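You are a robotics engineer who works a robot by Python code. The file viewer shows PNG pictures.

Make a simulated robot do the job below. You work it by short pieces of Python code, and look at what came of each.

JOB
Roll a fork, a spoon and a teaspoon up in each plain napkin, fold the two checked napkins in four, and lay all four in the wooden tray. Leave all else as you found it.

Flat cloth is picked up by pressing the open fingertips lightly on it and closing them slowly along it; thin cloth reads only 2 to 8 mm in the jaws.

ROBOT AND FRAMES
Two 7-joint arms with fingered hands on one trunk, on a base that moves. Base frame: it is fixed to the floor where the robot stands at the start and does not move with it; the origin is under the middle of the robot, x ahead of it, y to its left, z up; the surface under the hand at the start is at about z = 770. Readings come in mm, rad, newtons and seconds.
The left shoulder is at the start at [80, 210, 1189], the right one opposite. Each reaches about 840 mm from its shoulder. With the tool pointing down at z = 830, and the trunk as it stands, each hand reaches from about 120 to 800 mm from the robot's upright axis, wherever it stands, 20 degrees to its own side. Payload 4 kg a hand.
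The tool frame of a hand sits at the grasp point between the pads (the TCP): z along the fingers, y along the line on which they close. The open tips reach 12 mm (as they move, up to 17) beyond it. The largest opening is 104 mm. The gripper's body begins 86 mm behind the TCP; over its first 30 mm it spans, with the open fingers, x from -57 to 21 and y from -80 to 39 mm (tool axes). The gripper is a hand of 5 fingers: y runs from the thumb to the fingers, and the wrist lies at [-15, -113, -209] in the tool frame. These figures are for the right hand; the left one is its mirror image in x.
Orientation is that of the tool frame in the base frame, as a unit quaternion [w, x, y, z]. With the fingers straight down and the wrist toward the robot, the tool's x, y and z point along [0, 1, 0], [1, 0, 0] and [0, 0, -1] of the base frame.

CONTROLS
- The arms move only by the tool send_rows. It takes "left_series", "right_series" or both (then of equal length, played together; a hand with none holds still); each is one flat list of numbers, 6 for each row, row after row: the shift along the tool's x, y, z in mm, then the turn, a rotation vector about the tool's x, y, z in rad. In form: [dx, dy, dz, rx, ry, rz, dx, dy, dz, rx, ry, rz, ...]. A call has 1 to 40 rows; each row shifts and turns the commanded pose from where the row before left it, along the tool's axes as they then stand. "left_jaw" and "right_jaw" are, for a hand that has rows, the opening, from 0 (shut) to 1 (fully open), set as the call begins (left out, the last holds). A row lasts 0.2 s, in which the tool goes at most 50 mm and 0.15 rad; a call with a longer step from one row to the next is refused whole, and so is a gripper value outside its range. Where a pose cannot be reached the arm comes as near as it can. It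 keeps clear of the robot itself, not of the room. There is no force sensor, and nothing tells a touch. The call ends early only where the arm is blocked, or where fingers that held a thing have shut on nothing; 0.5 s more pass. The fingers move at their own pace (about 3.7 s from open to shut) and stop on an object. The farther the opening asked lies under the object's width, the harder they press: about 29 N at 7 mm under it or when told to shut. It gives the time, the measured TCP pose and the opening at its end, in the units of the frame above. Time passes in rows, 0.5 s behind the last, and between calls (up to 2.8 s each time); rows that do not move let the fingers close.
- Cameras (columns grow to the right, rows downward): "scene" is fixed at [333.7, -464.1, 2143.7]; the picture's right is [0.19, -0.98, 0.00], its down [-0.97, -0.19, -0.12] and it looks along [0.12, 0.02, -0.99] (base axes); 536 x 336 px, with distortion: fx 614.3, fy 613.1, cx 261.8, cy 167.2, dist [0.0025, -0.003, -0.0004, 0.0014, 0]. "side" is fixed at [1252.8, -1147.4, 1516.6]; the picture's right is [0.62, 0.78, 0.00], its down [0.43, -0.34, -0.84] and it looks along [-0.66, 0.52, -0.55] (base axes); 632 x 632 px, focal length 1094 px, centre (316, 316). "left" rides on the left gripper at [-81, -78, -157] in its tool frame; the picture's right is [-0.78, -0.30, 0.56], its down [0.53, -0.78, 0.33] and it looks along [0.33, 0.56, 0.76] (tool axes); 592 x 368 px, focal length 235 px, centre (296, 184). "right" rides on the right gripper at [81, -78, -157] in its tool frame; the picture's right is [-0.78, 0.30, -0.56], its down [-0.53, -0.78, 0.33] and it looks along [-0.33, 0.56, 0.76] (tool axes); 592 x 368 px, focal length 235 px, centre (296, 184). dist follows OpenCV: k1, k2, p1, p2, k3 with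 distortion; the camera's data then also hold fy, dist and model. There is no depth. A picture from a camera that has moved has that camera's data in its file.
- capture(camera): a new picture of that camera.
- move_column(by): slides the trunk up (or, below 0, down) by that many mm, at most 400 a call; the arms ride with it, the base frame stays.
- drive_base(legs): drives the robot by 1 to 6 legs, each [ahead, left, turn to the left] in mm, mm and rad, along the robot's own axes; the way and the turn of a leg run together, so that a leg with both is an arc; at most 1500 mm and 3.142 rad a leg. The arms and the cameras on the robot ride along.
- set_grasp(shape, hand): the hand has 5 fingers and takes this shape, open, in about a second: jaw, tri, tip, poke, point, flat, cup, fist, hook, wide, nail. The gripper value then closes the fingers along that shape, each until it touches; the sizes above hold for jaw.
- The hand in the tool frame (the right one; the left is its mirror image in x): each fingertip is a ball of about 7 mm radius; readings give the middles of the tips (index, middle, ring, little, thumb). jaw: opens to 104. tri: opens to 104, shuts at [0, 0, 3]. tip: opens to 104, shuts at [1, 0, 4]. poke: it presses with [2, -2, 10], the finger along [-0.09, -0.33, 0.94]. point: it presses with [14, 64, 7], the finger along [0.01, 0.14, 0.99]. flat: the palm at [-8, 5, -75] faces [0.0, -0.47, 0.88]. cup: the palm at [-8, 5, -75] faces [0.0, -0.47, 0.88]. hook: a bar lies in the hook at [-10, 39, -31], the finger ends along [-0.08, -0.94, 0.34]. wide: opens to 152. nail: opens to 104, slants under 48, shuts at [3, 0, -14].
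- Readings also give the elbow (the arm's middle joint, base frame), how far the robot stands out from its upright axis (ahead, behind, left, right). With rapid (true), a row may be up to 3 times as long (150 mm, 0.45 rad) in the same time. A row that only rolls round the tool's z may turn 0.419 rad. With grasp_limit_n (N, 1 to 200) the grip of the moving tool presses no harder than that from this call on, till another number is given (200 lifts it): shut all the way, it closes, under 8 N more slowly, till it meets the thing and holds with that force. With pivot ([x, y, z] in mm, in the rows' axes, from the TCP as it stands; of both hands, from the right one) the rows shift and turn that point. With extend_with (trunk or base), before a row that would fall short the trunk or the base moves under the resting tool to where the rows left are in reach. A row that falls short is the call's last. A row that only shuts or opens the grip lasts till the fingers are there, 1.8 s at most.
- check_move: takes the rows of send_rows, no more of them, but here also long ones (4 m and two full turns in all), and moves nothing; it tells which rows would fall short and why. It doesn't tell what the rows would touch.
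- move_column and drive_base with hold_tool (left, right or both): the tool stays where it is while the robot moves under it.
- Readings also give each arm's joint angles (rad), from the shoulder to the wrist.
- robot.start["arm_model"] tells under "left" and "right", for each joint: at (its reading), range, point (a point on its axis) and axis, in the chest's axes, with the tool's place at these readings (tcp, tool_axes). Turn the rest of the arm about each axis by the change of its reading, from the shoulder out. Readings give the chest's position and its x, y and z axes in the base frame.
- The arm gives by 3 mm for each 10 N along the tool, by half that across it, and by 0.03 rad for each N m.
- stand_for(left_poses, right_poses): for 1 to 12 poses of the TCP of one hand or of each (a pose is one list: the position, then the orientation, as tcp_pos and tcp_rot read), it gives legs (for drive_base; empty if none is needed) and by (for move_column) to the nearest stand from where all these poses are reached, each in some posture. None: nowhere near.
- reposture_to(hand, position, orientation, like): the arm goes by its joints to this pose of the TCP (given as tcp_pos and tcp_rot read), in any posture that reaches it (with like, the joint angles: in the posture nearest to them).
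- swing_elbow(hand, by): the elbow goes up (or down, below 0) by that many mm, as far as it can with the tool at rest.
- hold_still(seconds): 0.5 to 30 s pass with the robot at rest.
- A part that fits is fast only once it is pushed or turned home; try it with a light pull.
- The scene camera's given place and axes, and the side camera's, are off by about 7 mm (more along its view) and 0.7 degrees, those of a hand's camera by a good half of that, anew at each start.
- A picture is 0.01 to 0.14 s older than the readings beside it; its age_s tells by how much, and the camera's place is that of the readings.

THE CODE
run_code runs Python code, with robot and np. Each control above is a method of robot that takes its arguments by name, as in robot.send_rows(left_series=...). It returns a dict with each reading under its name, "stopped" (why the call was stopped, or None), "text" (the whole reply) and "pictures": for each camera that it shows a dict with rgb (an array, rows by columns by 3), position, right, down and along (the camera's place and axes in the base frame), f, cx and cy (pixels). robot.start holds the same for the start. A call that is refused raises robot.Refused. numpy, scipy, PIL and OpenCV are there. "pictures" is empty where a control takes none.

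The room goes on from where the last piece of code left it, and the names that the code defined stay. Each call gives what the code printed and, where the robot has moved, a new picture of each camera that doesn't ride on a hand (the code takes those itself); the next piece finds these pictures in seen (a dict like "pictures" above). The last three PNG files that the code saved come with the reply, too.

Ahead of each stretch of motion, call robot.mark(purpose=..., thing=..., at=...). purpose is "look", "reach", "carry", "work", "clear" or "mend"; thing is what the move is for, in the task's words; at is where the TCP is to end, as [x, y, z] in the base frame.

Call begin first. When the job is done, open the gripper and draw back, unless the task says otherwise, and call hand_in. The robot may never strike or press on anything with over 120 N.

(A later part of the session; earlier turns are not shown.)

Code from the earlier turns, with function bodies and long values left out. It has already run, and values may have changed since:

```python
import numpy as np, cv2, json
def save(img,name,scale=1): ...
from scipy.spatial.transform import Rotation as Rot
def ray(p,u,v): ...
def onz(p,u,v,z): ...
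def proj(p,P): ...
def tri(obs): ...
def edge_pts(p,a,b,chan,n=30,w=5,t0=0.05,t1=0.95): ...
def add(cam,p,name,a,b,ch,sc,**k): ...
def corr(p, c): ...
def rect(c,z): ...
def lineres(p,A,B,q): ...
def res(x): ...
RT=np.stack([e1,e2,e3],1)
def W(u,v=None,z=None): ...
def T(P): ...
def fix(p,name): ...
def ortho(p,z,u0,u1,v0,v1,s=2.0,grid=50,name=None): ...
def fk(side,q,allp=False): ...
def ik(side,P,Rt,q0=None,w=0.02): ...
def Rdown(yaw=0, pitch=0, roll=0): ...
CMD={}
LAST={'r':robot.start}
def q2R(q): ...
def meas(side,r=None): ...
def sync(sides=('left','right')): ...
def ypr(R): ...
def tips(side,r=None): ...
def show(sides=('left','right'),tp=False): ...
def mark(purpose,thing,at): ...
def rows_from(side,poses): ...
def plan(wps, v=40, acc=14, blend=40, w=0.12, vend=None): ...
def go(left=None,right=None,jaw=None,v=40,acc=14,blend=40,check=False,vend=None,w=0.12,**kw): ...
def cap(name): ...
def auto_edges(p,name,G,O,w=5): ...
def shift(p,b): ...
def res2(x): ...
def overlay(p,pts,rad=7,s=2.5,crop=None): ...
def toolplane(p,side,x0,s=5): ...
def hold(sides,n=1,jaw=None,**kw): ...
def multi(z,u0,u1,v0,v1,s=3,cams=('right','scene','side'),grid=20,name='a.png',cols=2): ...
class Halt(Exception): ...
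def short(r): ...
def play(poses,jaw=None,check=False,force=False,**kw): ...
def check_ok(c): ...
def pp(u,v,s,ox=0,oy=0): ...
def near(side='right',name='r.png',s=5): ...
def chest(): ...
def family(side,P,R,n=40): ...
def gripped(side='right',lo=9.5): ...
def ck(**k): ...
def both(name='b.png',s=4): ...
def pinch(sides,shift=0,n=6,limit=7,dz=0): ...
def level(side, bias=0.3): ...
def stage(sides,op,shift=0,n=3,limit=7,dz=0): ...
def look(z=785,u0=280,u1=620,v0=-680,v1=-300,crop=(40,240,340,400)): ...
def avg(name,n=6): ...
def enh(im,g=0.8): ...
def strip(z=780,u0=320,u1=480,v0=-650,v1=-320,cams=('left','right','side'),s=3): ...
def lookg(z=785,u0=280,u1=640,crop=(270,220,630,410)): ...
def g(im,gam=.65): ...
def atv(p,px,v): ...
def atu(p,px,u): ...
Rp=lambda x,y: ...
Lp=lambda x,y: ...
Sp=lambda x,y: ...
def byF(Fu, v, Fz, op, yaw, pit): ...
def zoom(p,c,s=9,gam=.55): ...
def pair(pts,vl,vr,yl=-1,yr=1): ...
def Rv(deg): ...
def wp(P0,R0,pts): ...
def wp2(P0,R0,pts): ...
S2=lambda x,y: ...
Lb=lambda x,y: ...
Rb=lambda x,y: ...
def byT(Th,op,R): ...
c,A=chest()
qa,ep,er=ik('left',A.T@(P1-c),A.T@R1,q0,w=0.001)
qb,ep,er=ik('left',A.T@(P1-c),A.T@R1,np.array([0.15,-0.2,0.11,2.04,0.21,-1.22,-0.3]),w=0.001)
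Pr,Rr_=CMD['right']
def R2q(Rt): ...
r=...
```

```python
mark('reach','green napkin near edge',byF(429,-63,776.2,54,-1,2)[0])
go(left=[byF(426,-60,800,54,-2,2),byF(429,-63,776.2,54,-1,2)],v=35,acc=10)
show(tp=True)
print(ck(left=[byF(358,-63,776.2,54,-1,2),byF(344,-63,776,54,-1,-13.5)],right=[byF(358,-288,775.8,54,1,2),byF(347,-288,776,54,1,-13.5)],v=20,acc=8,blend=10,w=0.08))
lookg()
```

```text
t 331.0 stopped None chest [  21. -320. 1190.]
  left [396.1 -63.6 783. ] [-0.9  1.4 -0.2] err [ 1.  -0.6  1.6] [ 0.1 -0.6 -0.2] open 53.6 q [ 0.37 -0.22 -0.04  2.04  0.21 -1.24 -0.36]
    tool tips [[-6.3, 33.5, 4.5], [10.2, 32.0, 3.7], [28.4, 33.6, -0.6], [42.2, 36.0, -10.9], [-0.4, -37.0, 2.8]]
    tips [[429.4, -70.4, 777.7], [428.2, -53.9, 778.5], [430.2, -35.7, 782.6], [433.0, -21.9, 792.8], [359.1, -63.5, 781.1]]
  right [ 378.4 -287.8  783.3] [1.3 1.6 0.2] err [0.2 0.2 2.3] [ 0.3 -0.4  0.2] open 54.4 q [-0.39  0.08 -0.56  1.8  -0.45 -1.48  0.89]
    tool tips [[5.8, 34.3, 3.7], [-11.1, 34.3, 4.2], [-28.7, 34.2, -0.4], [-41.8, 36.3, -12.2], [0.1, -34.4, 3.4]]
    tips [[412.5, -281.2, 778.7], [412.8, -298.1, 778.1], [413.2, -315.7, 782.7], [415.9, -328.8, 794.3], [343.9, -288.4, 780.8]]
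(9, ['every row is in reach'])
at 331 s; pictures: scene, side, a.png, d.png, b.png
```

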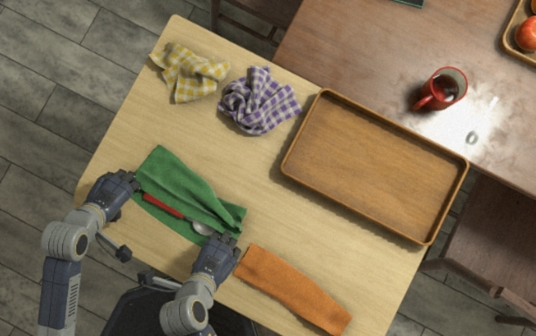

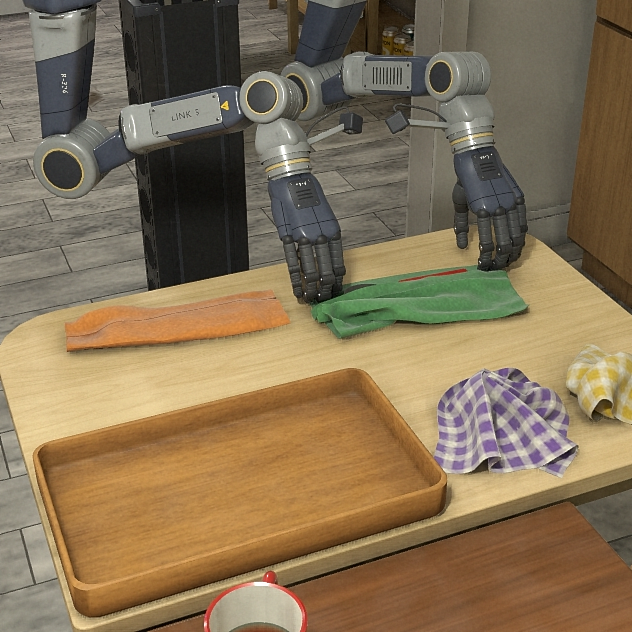

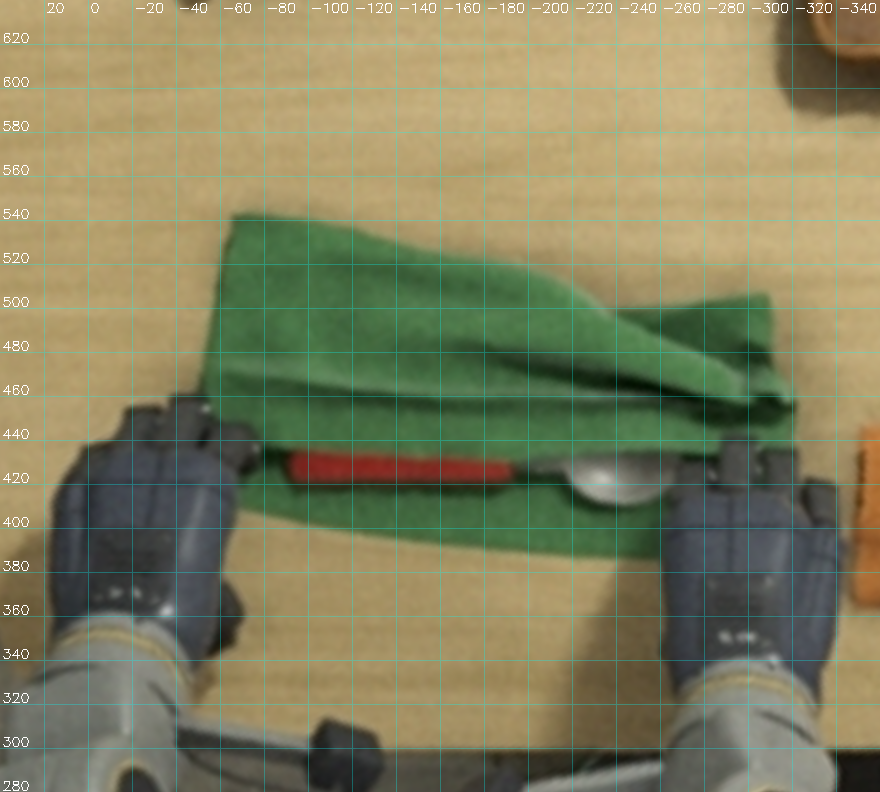

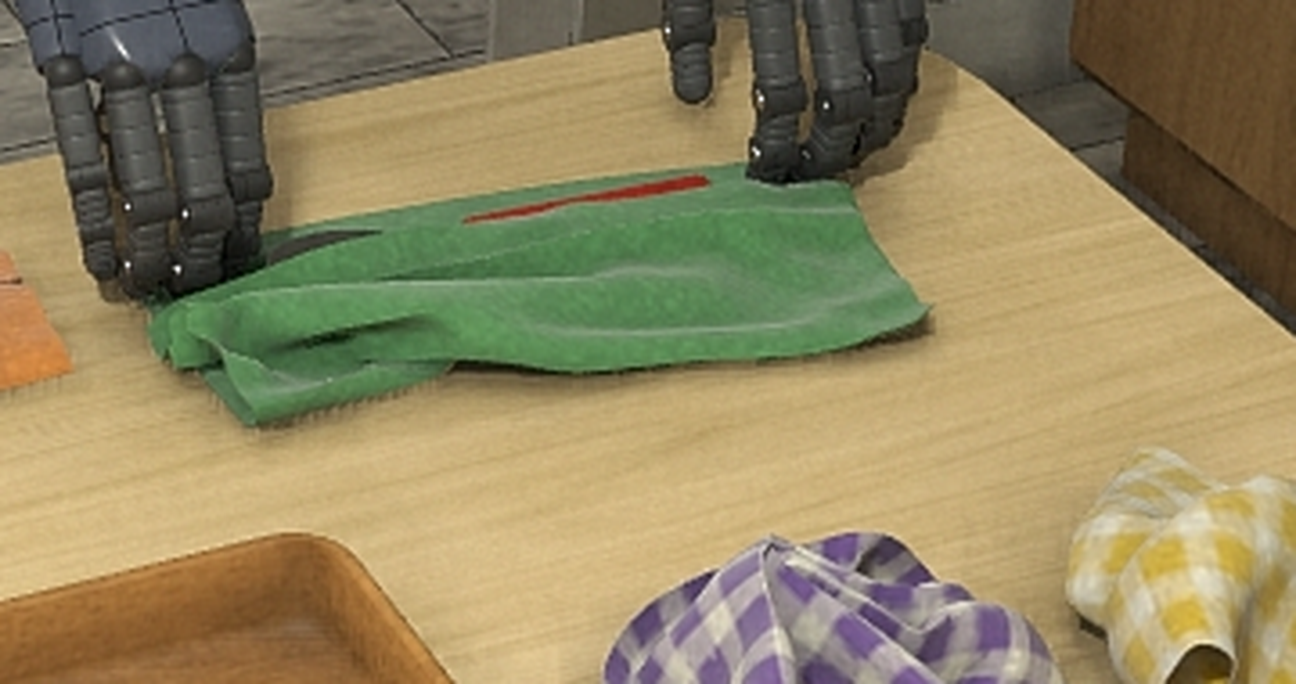

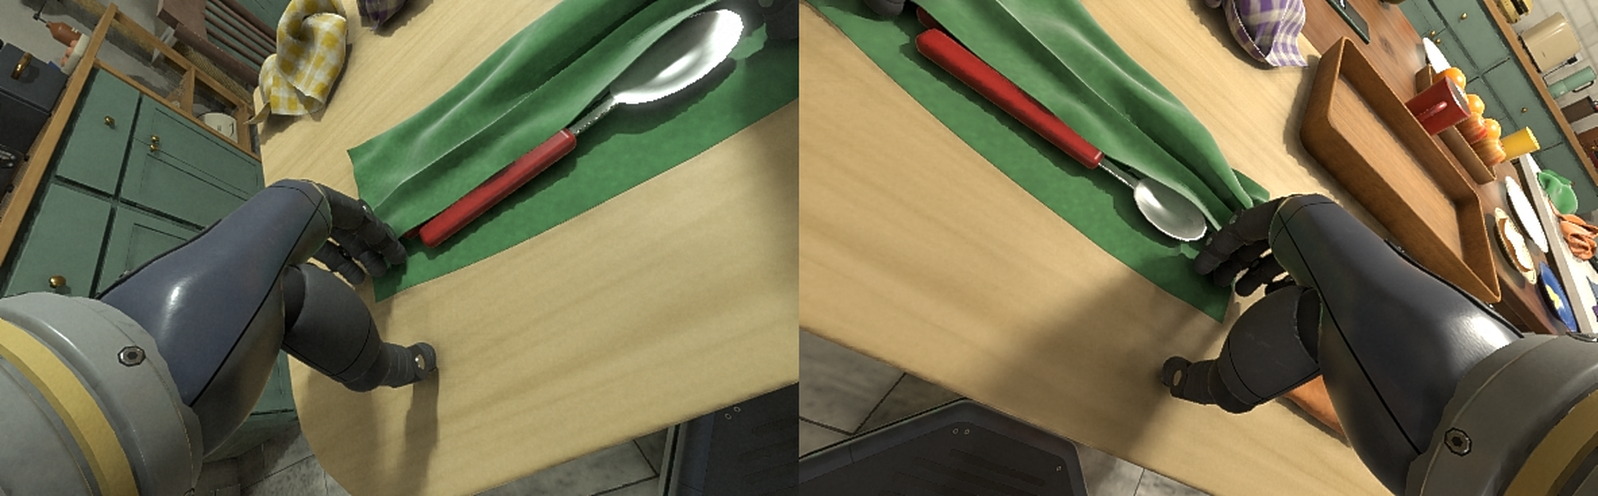

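```python
mark('work','green napkin: slide near edge to the rim',byF(342,-63,776,54,-1,-13.5)[0])
go(left=[byF(356,-63,776.2,54,-1,2),byF(342,-63,776,54,-1,-13.5)],right=[byF(358,-288,775.8,54,1,2),byF(347,-288,776,54,1,-13.5)],v=16,acc=8,blend=10,w=0.07)
show(tp=True)
lookg(u0=260,u1=600)
```

```text
t 333.6 stopped None chest [  20. -321. 1189.]
  left [308.9 -64.6 773.8] [ -0.8 -14.1  -0. ] err [ 0.9 -1.6  1.8] [ 0.2 -0.6 -0. ] open 54.4 q [ 0.24 -0.8   0.22  2.14  0.8  -0.61 -0.84]
    tool tips [[-5.5, 34.1, 4.1], [10.2, 35.2, 3.7], [28.4, 33.6, -0.6], [42.2, 36.0, -10.9], [-0.4, -37.0, 2.8]]
    tips [[342.9, -70.6, 778.2], [344.1, -54.9, 778.8], [341.8, -36.7, 782.6], [341.8, -22.9, 793.1], [273.7, -64.5, 762.1]]
  right [ 313.4 -288.6  774.3] [  1.1 -14.1   0.1] err [ 0.4 -0.6  2.3] [ 0.1 -0.6  0.1] open 54.1 q [-0.54 -0.21 -0.67  1.84 -0.96 -1.34  1.24]
    tool tips [[5.8, 34.3, 3.7], [-10.9, 33.4, 4.0], [-28.7, 34.2, -0.4], [-41.8, 36.3, -12.2], [0.1, -34.4, 3.4]]
    tips [[347.5, -282.1, 779.1], [347.0, -298.8, 778.5], [347.0, -316.6, 783.0], [346.5, -329.8, 794.9], [280.9, -289.0, 762.6]]
at 334 s; pictures: scene, side, a.png, d.png, b.png
```

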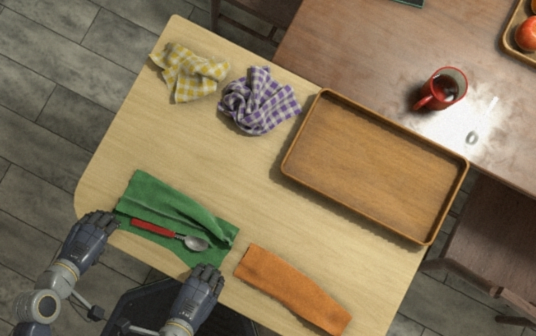

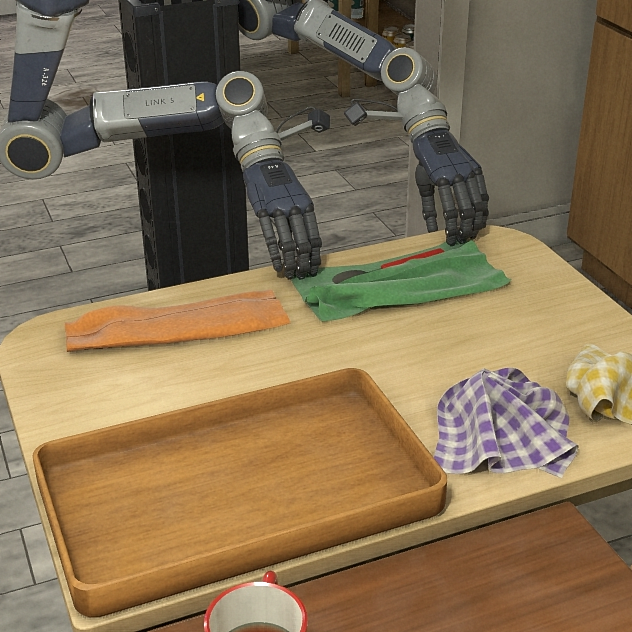

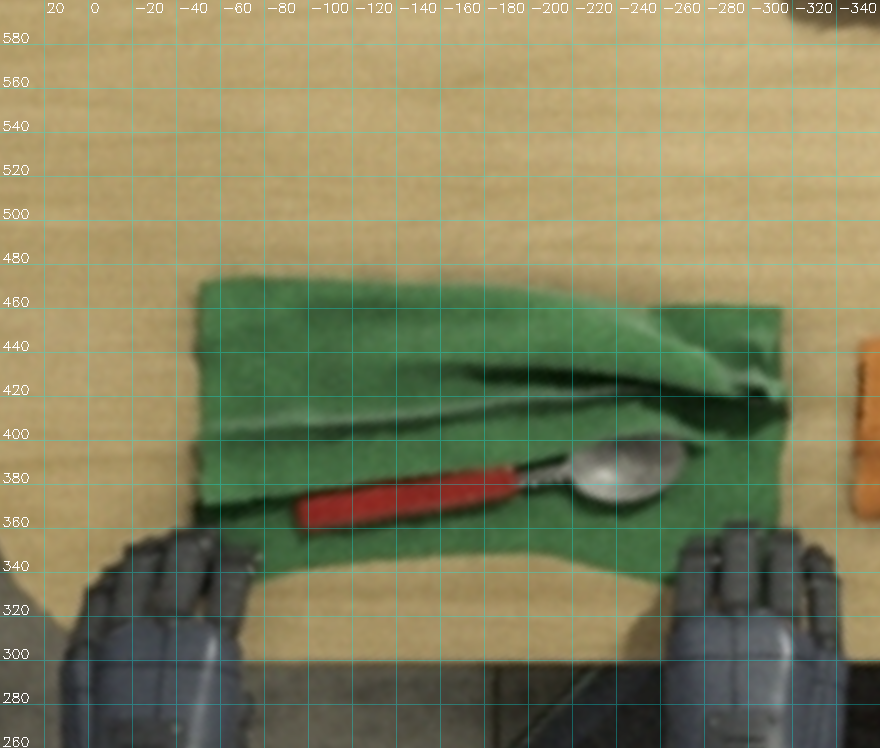

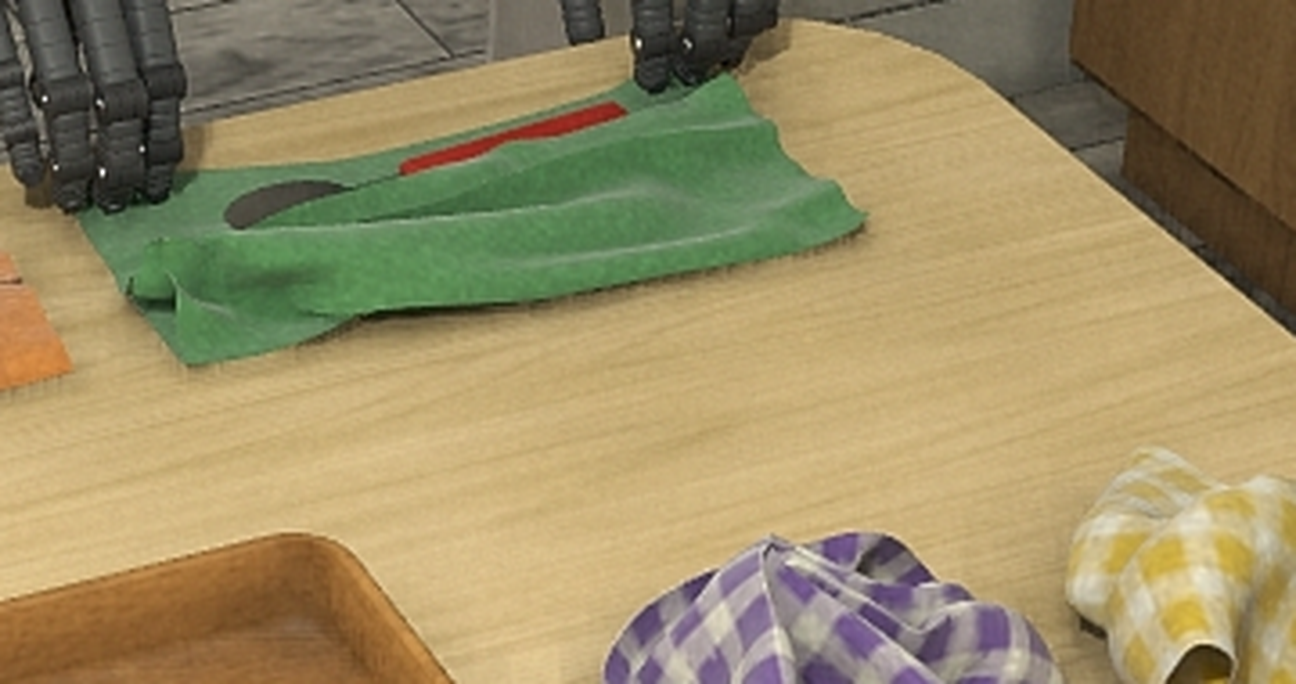

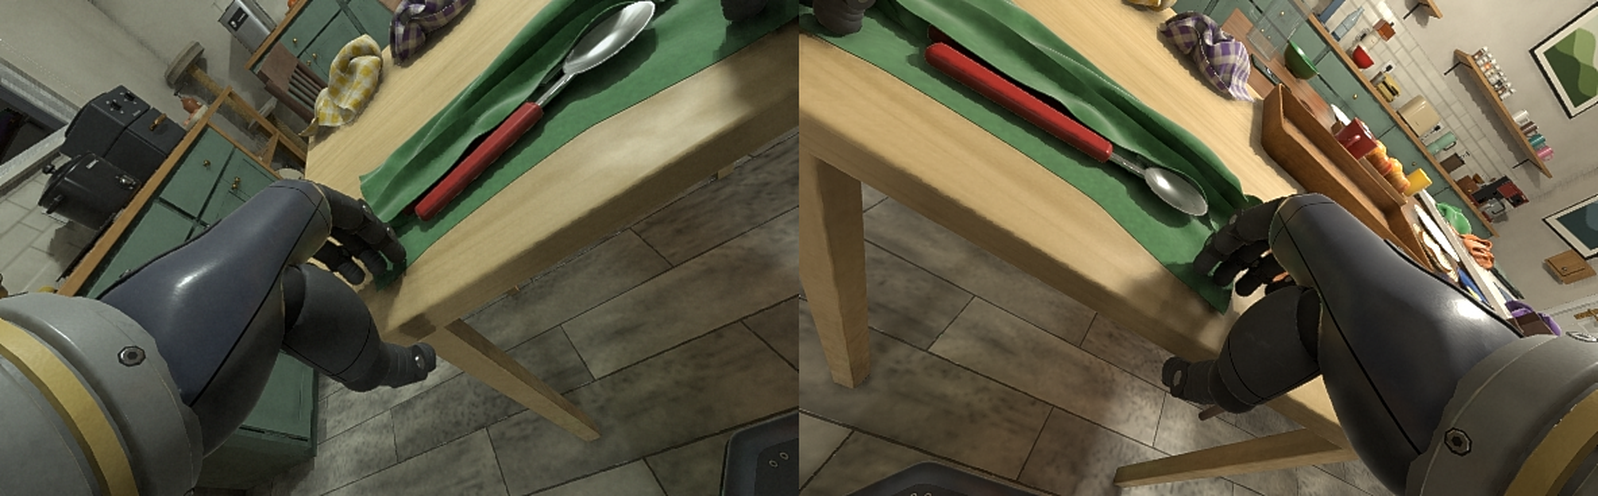

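```python
pl=avg('left',4);pr=avg('right',4)
a=ortho(pl,772,280,400,-130,-10,6,grid=10);b=ortho(pr,772,280,400,-340,-220,6,grid=10)
save(g(np.hstack([a,b]),0.6),'a.png')
save(np.hstack([zoom(pl,(230,150,350,260),6,.55),zoom(pr,(250,150,370,260),6,.55)]),'b.png')
```

```text
at 334 s; pictures: a.png, b.png
```

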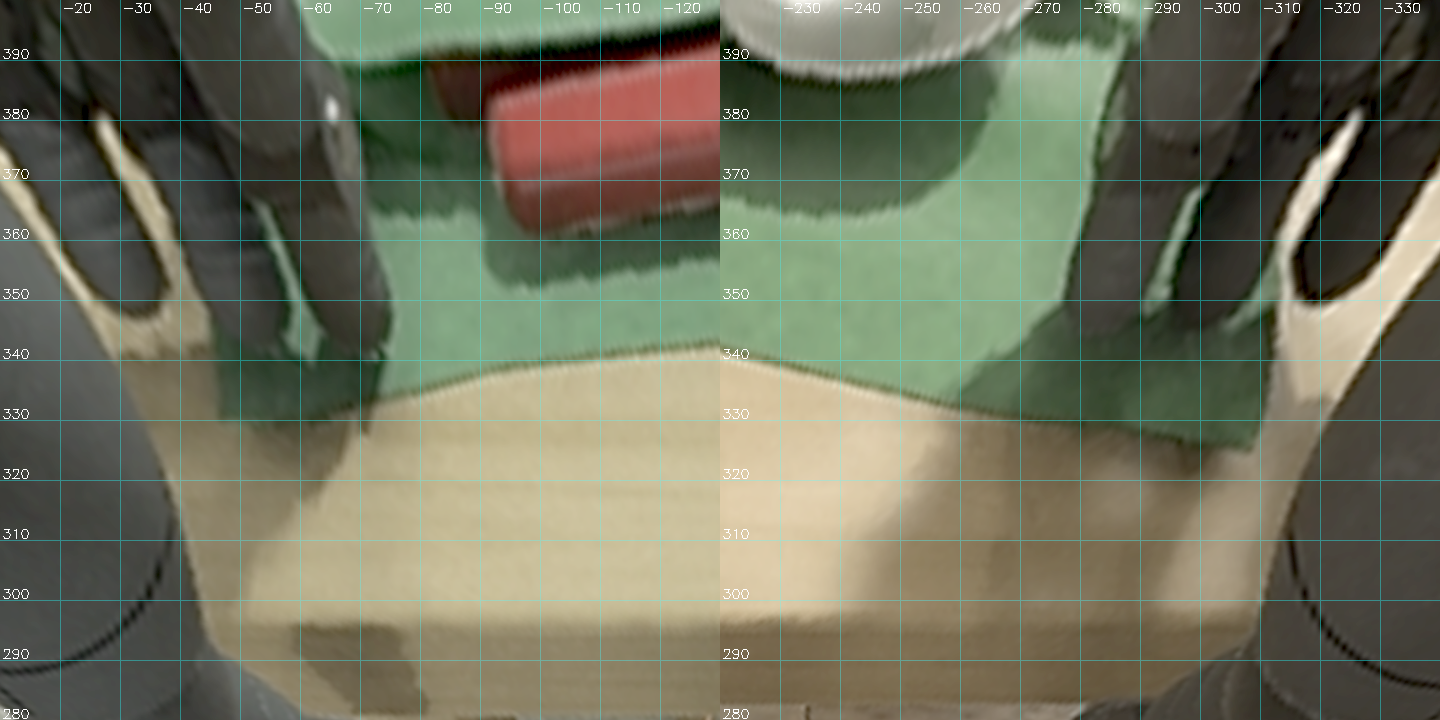

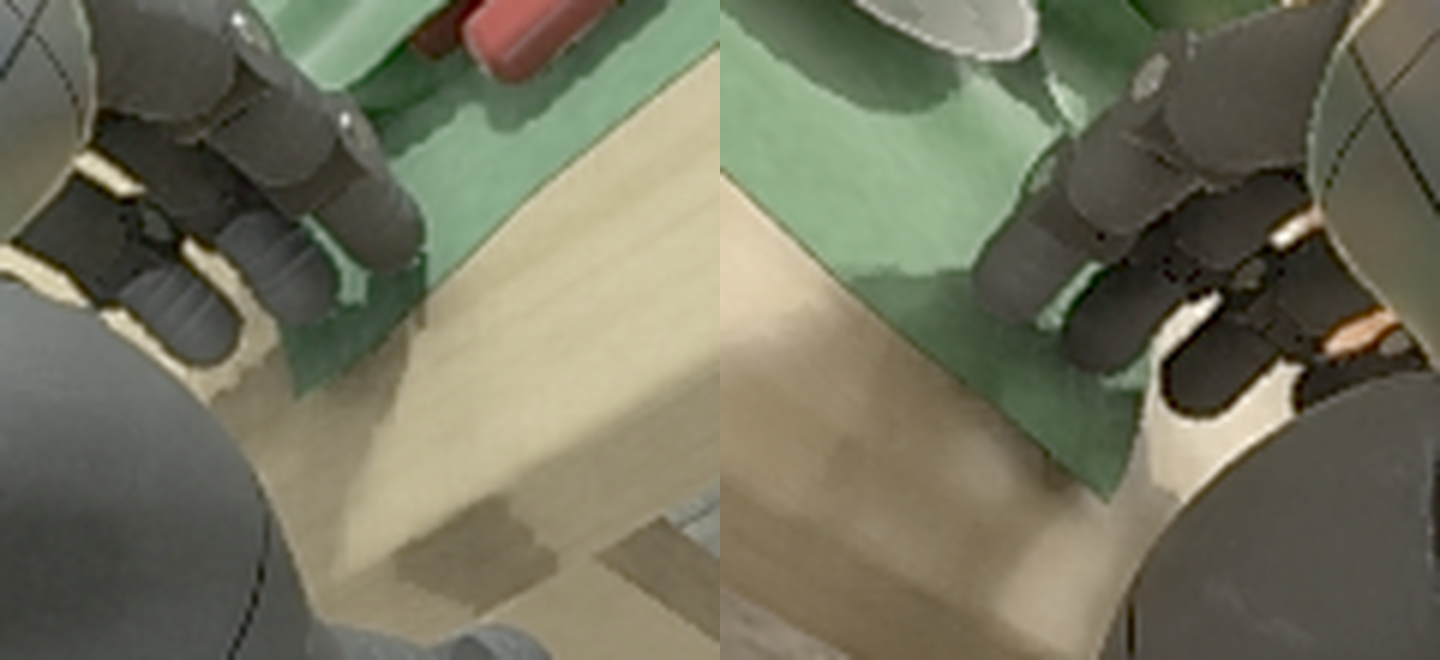

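```python
mark('work','green napkin: pinch the near edge at the rim',byF(309,-63,776,17,-1,-28)[0])
def seq(Fu,v,yaw):
    return [byF(Fu[0],v,781,57,yaw,-13),byF(0.5*(Fu[0]+Fu[1])+2,v,783,62,yaw,-12.6),byF(Fu[1],v,781,66,yaw,-12.2),byF(Fu[1],v,775.8,66,yaw,-12.2)]
play({'left':seq((344,361),-63.5,-1),'right':seq((348,360),-288,1)},jaw={'left':66,'right':66},grasp_limit_n=10)
show(tp=True)
pl=avg('left',2);pr=avg('right',2)
a=ortho(pl,772,280,400,-130,-10,6,grid=10);b=ortho(pr,772,280,400,-340,-220,6,grid=10)
save(g(np.hstack([a,b]),0.6),'a.png')
```

```text
t 334.9 stopped None chest [  20. -321. 1189.]
  left [321.2 -64.6 772.7] [ -0.8 -12.8  -0.1] err [ 0.1 -1.1  1.4] [ 0.2 -0.6 -0.1] open 65.0 q [ 0.28 -0.73  0.19  2.13  0.7  -0.68 -0.77]
    tool tips [[-5.4, 39.9, 3.3], [10.7, 39.8, 3.2], [27.7, 40.2, 0.1], [42.5, 40.1, -11.5], [0.0, -40.0, 2.2]]
    tips [[360.8, -70.5, 778.3], [360.9, -54.4, 778.4], [360.8, -37.4, 781.5], [358.4, -22.6, 792.8], [282.7, -64.0, 761.7]]
  right [ 319.8 -288.8  773.3] [  1.  -12.5   0.1] err [-0.3 -0.8  2. ] [ 0.  -0.3  0.1] open 67.0 q [-0.52 -0.19 -0.66  1.84 -0.91 -1.33  1.2 ]
    tool tips [[6.2, 39.6, 4.2], [-10.6, 39.9, 3.3], [-28.3, 40.4, -0.2], [-42.6, 41.7, -11.4], [0.1, -40.7, 2.3]]
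    tips [[359.2, -281.9, 777.8], [359.6, -298.7, 778.7], [359.7, -316.4, 782.2], [358.8, -330.7, 793.4], [280.5, -289.4, 762.2]]
at 335 s; pictures: scene, side, a.png
```

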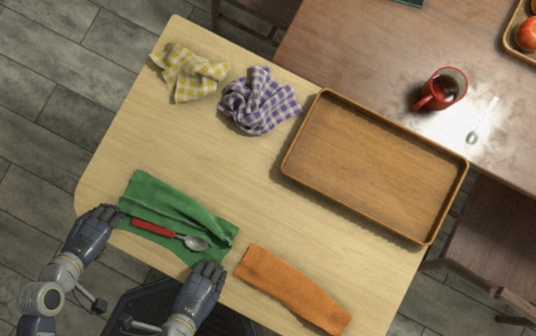

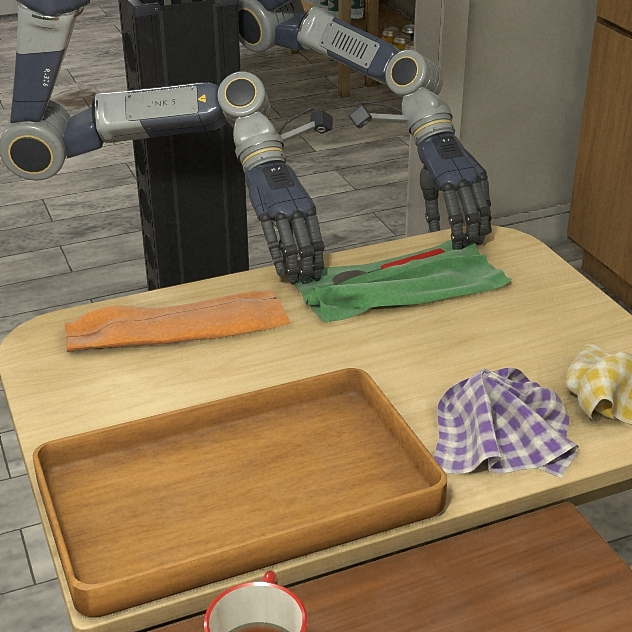

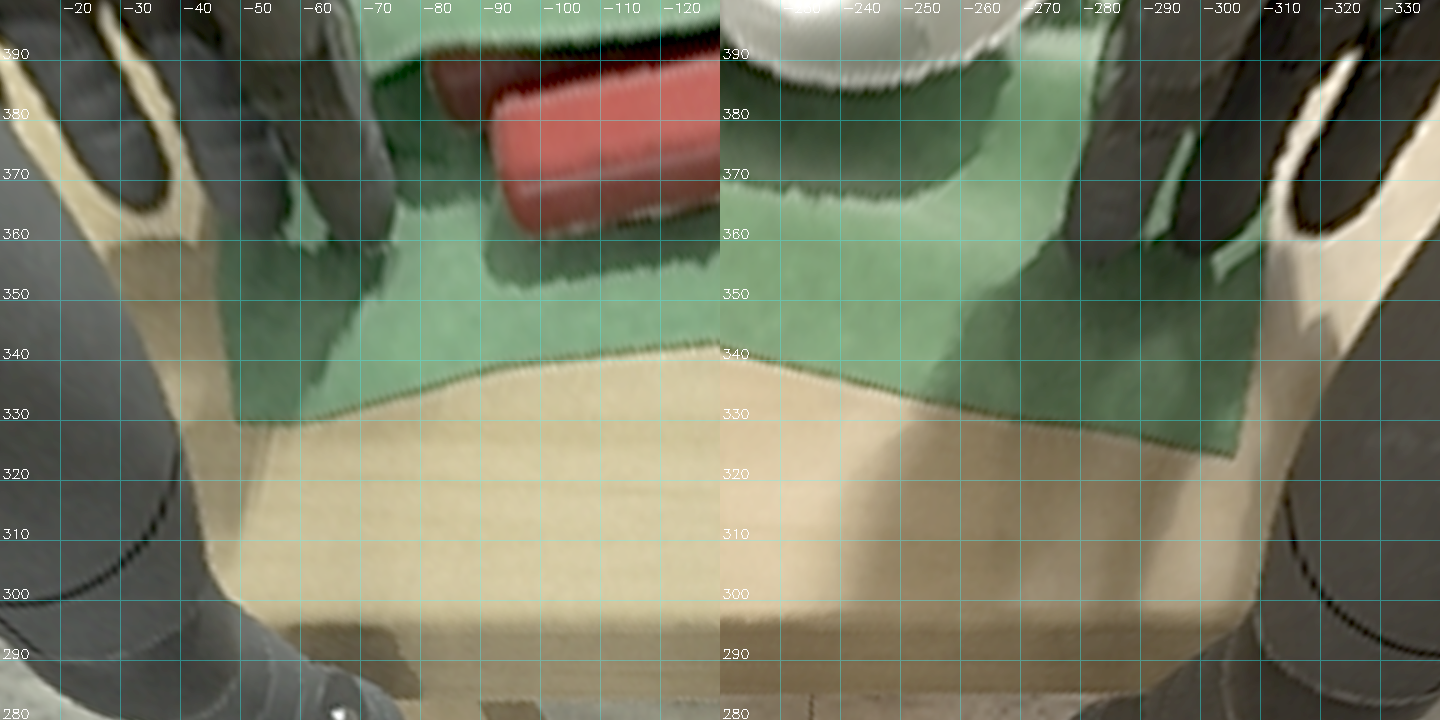

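```python
def rim1(F0,F1,v,yaw,op0,n,z=775.8):
    out=[]
    for k in range(1,n+1):
        f=k/n;op=op0+(17-op0)*f
        out.append(byF(F0+(F1-F0)*f,v,z,op,yaw,-np.degrees(np.arcsin((17-2*f)/(op+14.5)))))
    return out
def rim2(F1,v,yaw,n=7):
    return [byF(F1-3.5*f,v,776.2+3*f,17*max(0,1-1.15*f),yaw,-28.4+26*f**0.85) for f in np.arange(1,n+1)/n]
play({'left':rim1(361,310,-63.5,-1,66,9),'right':rim1(360,311,-288,1,66,9)},jaw={'left':17,'right':17},grasp_limit_n=10)
show(tp=True)
pl=avg('left',2);pr=avg('right',2)
a=ortho(pl,772,260,380,-130,-10,6,grid=10);b=ortho(pr,772,260,380,-340,-220,6,grid=10)
save(g(np.hstack([a,b]),0.6),'a.png')
save(np.hstack([zoom(pl,(230,150,350,260),6,.55),zoom(pr,(250,150,370,260),6,.55)]),'b.png')
```

```text
t 337.3 stopped None chest [  20. -320. 1190.]
  left [294.5 -65.6 772.5] [ -0.6 -28.6  -0.2] err [ 0.1 -2.1  0.6] [ 0.4 -0.2 -0.2] open 21.7 q [ 0.2  -0.94  0.25  1.98  1.87 -0.44 -1.86]
    tool tips [[-5.8, 15.9, 3.2], [11.1, 18.0, 3.0], [26.8, 12.3, 0.1], [42.6, 14.4, -12.0], [0.0, -15.0, 2.2]]
    tips [[309.9, -71.5, 777.3], [311.9, -54.7, 778.5], [305.7, -38.9, 778.2], [301.9, -23.0, 789.8], [282.4, -65.4, 763.4]]
  right [ 296.  -289.   774.2] [  0.9 -29.    0.4] err [ 0.5 -1.   2.3] [-0.1 -0.6  0.4] open 18.8 q [-0.64 -0.3  -0.72  1.71 -1.35 -1.32  1.56]
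    tool tips [[5.9, 11.5, 3.0], [-10.8, 19.8, 3.0], [-28.0, 12.5, 0.4], [-43.1, 14.8, -12.3], [0.5, -10.7, 1.6]]
    tips [[307.4, -282.9, 777.2], [315.0, -299.5, 781.1], [307.7, -316.9, 779.7], [303.8, -332.1, 791.8], [287.4, -288.7, 767.6]]
at 338 s; pictures: scene, side, a.png, b.png
```

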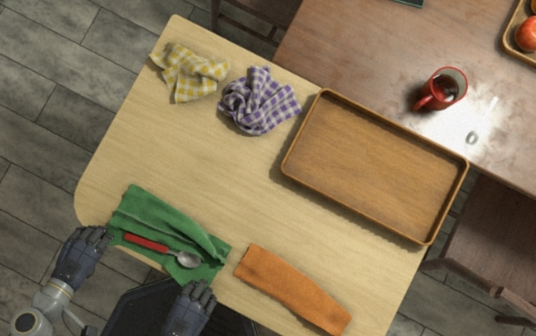

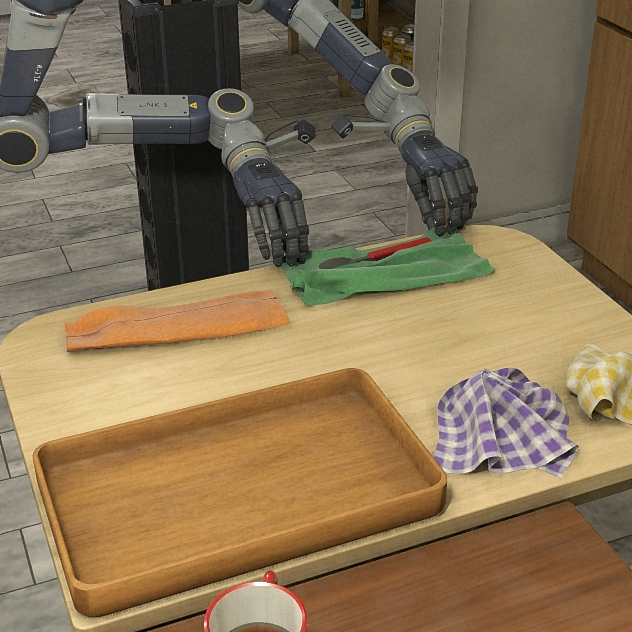

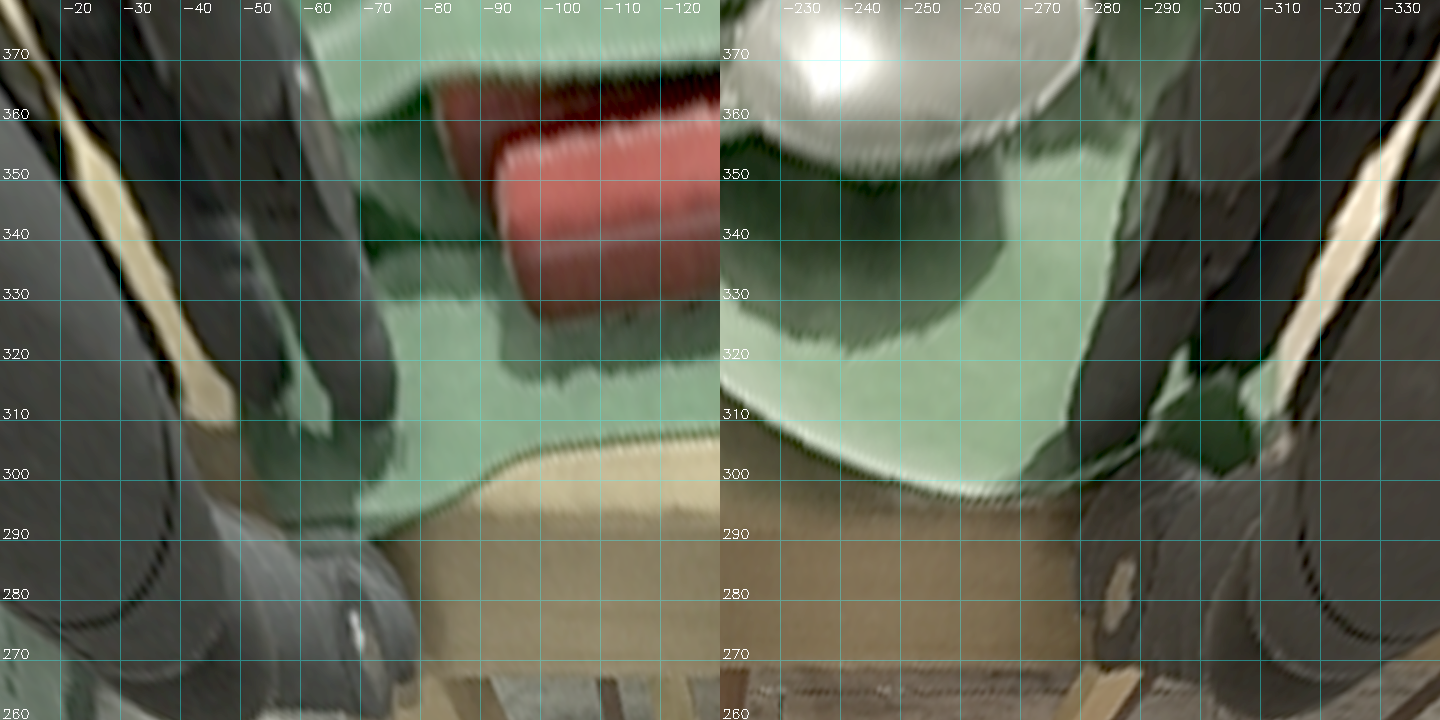

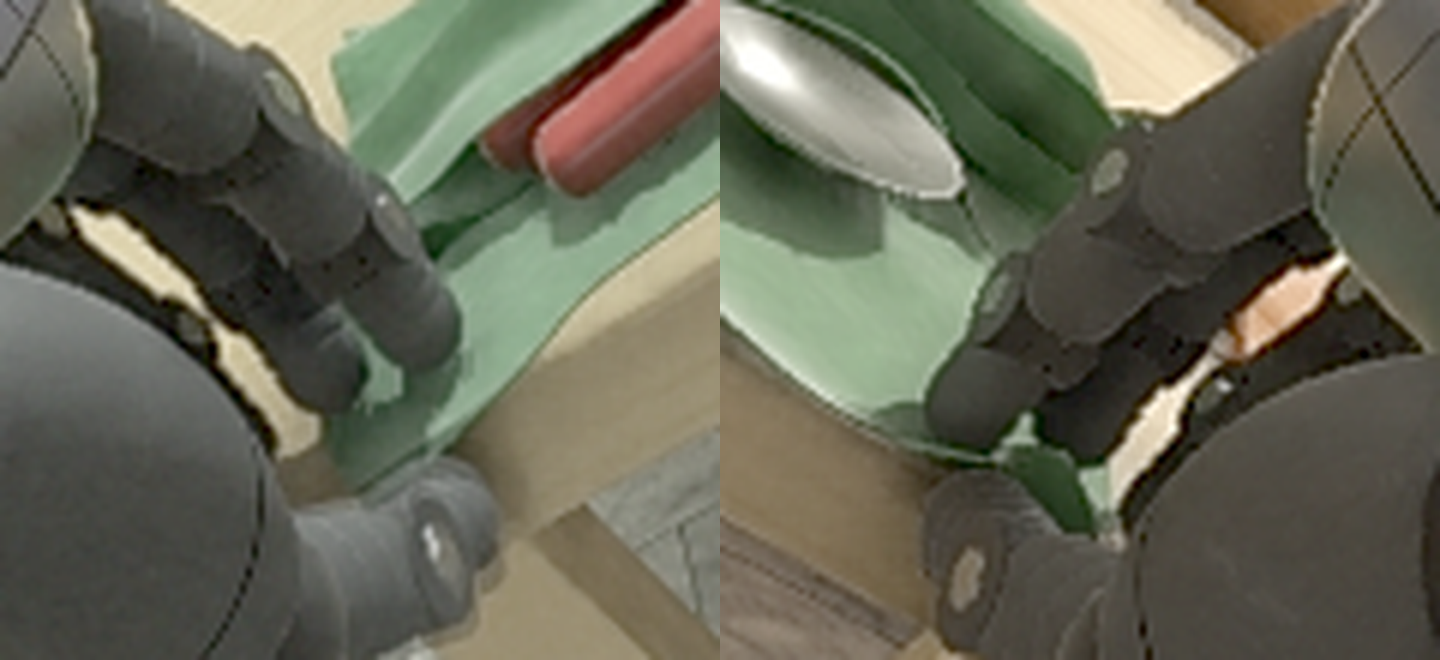

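```python
play({'left':rim2(307.5,-63.5,-1),'right':rim2(310,-288,1)},jaw={'left':0,'right':0},grasp_limit_n=7)
show(tp=True)
pl=avg('left',2);pr=avg('right',2)
save(np.hstack([zoom(pl,(230,150,350,260),6,.55),zoom(pr,(250,150,370,260),6,.55)]),'b.png')
ortho(cap('scene'),785,260,520,-360,0,2.6,name='a.png',grid=20)
```

```text
t 339.5 stopped None chest [  21. -320. 1189.]
  left [296.7 -65.3 782.4] [-0.7 -2.7 -0. ] err [-0.1 -1.8 -0.5] [ 0.3 -0.3 -0. ] open 8.9 q [ 0.28 -0.7   0.19  2.24  0.47 -0.94 -0.56]
    tool tips [[-5.8, 8.2, 3.0], [10.2, 12.0, 2.8], [27.2, 7.4, -0.8], [43.2, 10.0, -11.7], [-2.0, -4.0, 1.2]]
    tips [[305.0, -71.2, 779.8], [309.0, -55.3, 780.2], [304.4, -38.2, 783.5], [306.7, -22.3, 794.6], [292.8, -67.3, 781.0]]
  right [ 299.7 -289.   783. ] [ 0.9 -2.3  0.2] err [ 0.4 -1.   0.1] [-0.1  0.1  0.2] open 4.8 q [-0.47 -0.13 -0.7   1.92 -0.7  -1.5   1.08]
    tool tips [[6.4, 6.4, 3.3], [-10.7, 13.1, 4.0], [-27.8, 4.8, 0.6], [-43.0, 6.0, -11.8], [0.4, -6.7, 1.9]]
    tips [[306.1, -282.5, 780.0], [313.1, -299.5, 779.5], [305.0, -316.7, 782.5], [305.9, -332.0, 794.9], [293.1, -288.7, 780.8]]
at 340 s; pictures: scene, side, b.png, a.png
```

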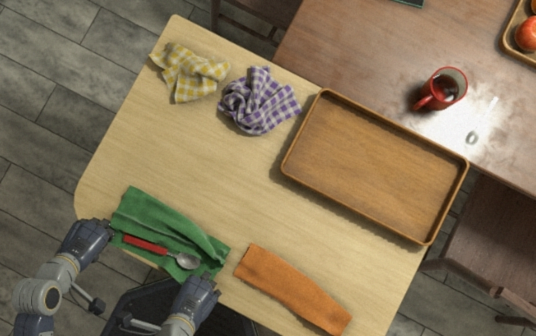

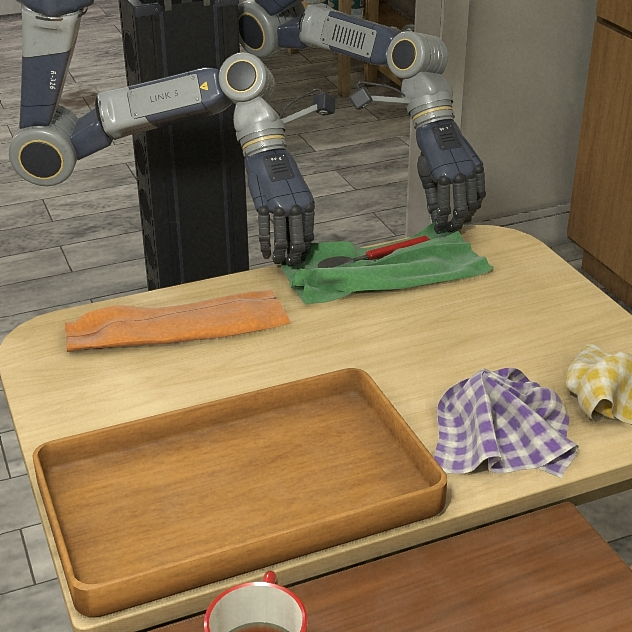

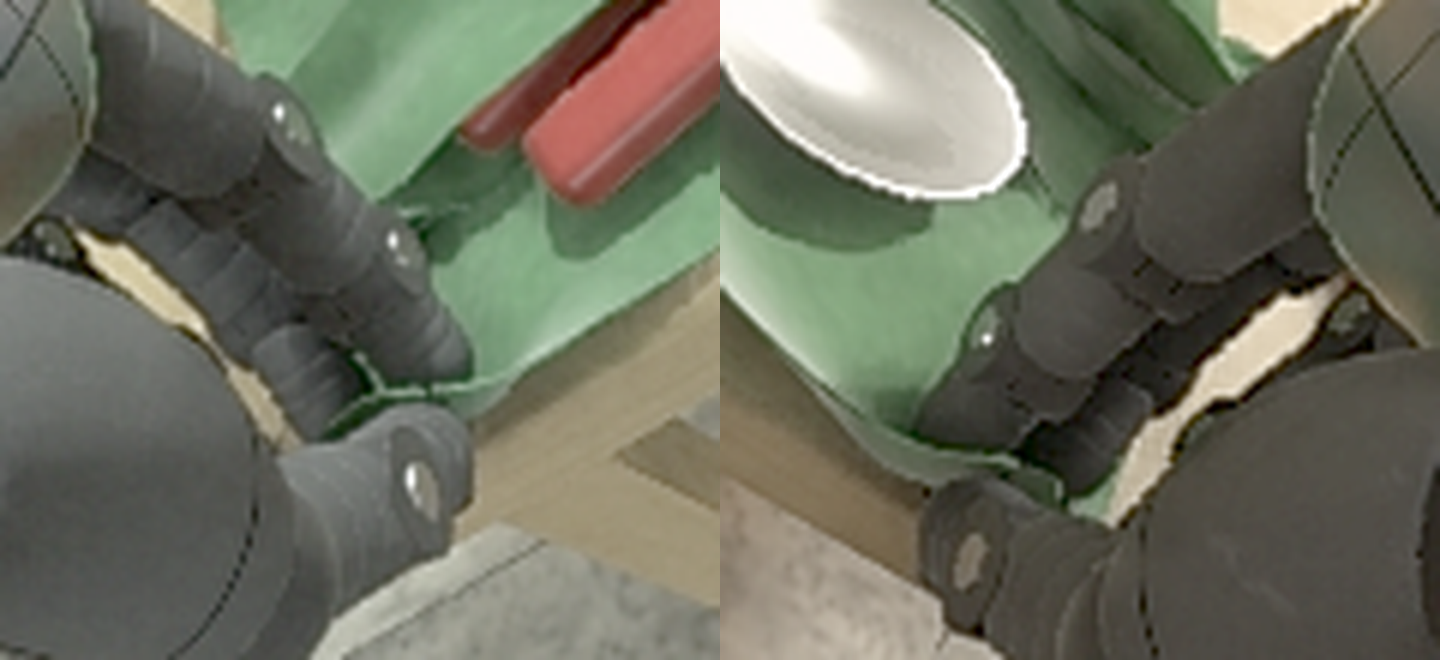

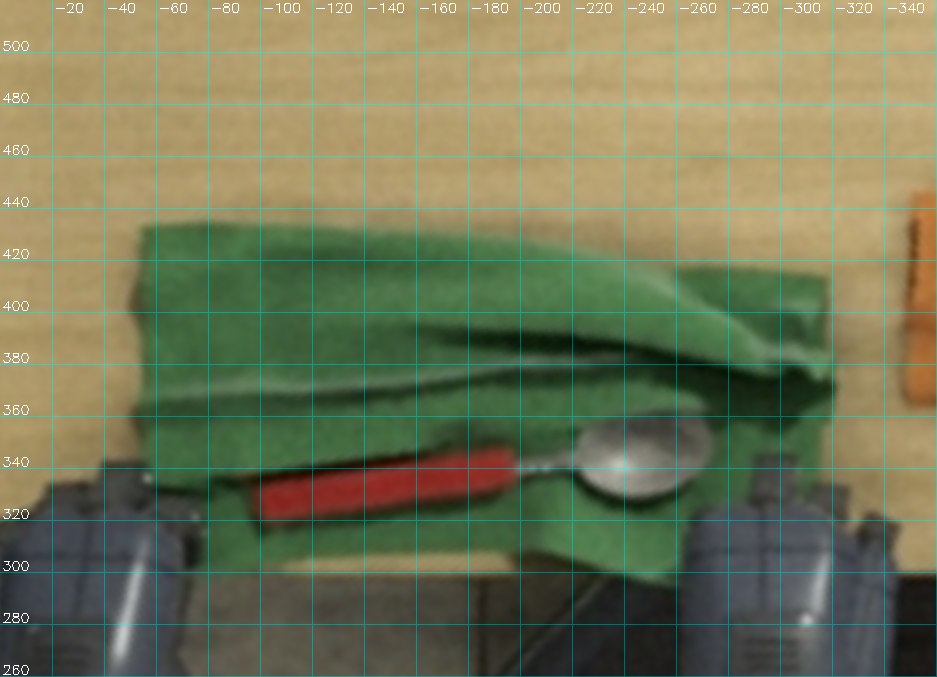

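```python
mark('work','green napkin: lift the near flap',(400,-60,930))
go(left=[((304,-60.5,797),Rdown(-1,0)),((326,-59,822),Rdown(-1,0))],right=[((306,-290,797),Rdown(1,0)),((328,-291.5,822),Rdown(1,0))],v=9,acc=5,blend=15)
show()
lookg(u0=260,u1=560,crop=(260,170,560,340))
```

```text
t 341.3 stopped None chest [  21. -320. 1189.]
  left [326.4 -60.  822.1] [-0.6 -0.2 -0.3] err [ 0.4 -1.   0.1] [ 0.4 -0.2 -0.3] open 8.3 q [ 0.26 -0.47  0.18  2.31  0.35 -1.25 -0.43]
  right [ 328.4 -292.7  821.7] [ 0.9 -0.2  0.1] err [ 0.4 -1.2 -0.3] [-0.1 -0.2  0.1] open 4.0 q [-0.43  0.01 -0.67  1.99 -0.56 -1.64  0.94]
at 341 s; pictures: scene, side, a.png, d.png, b.png
```

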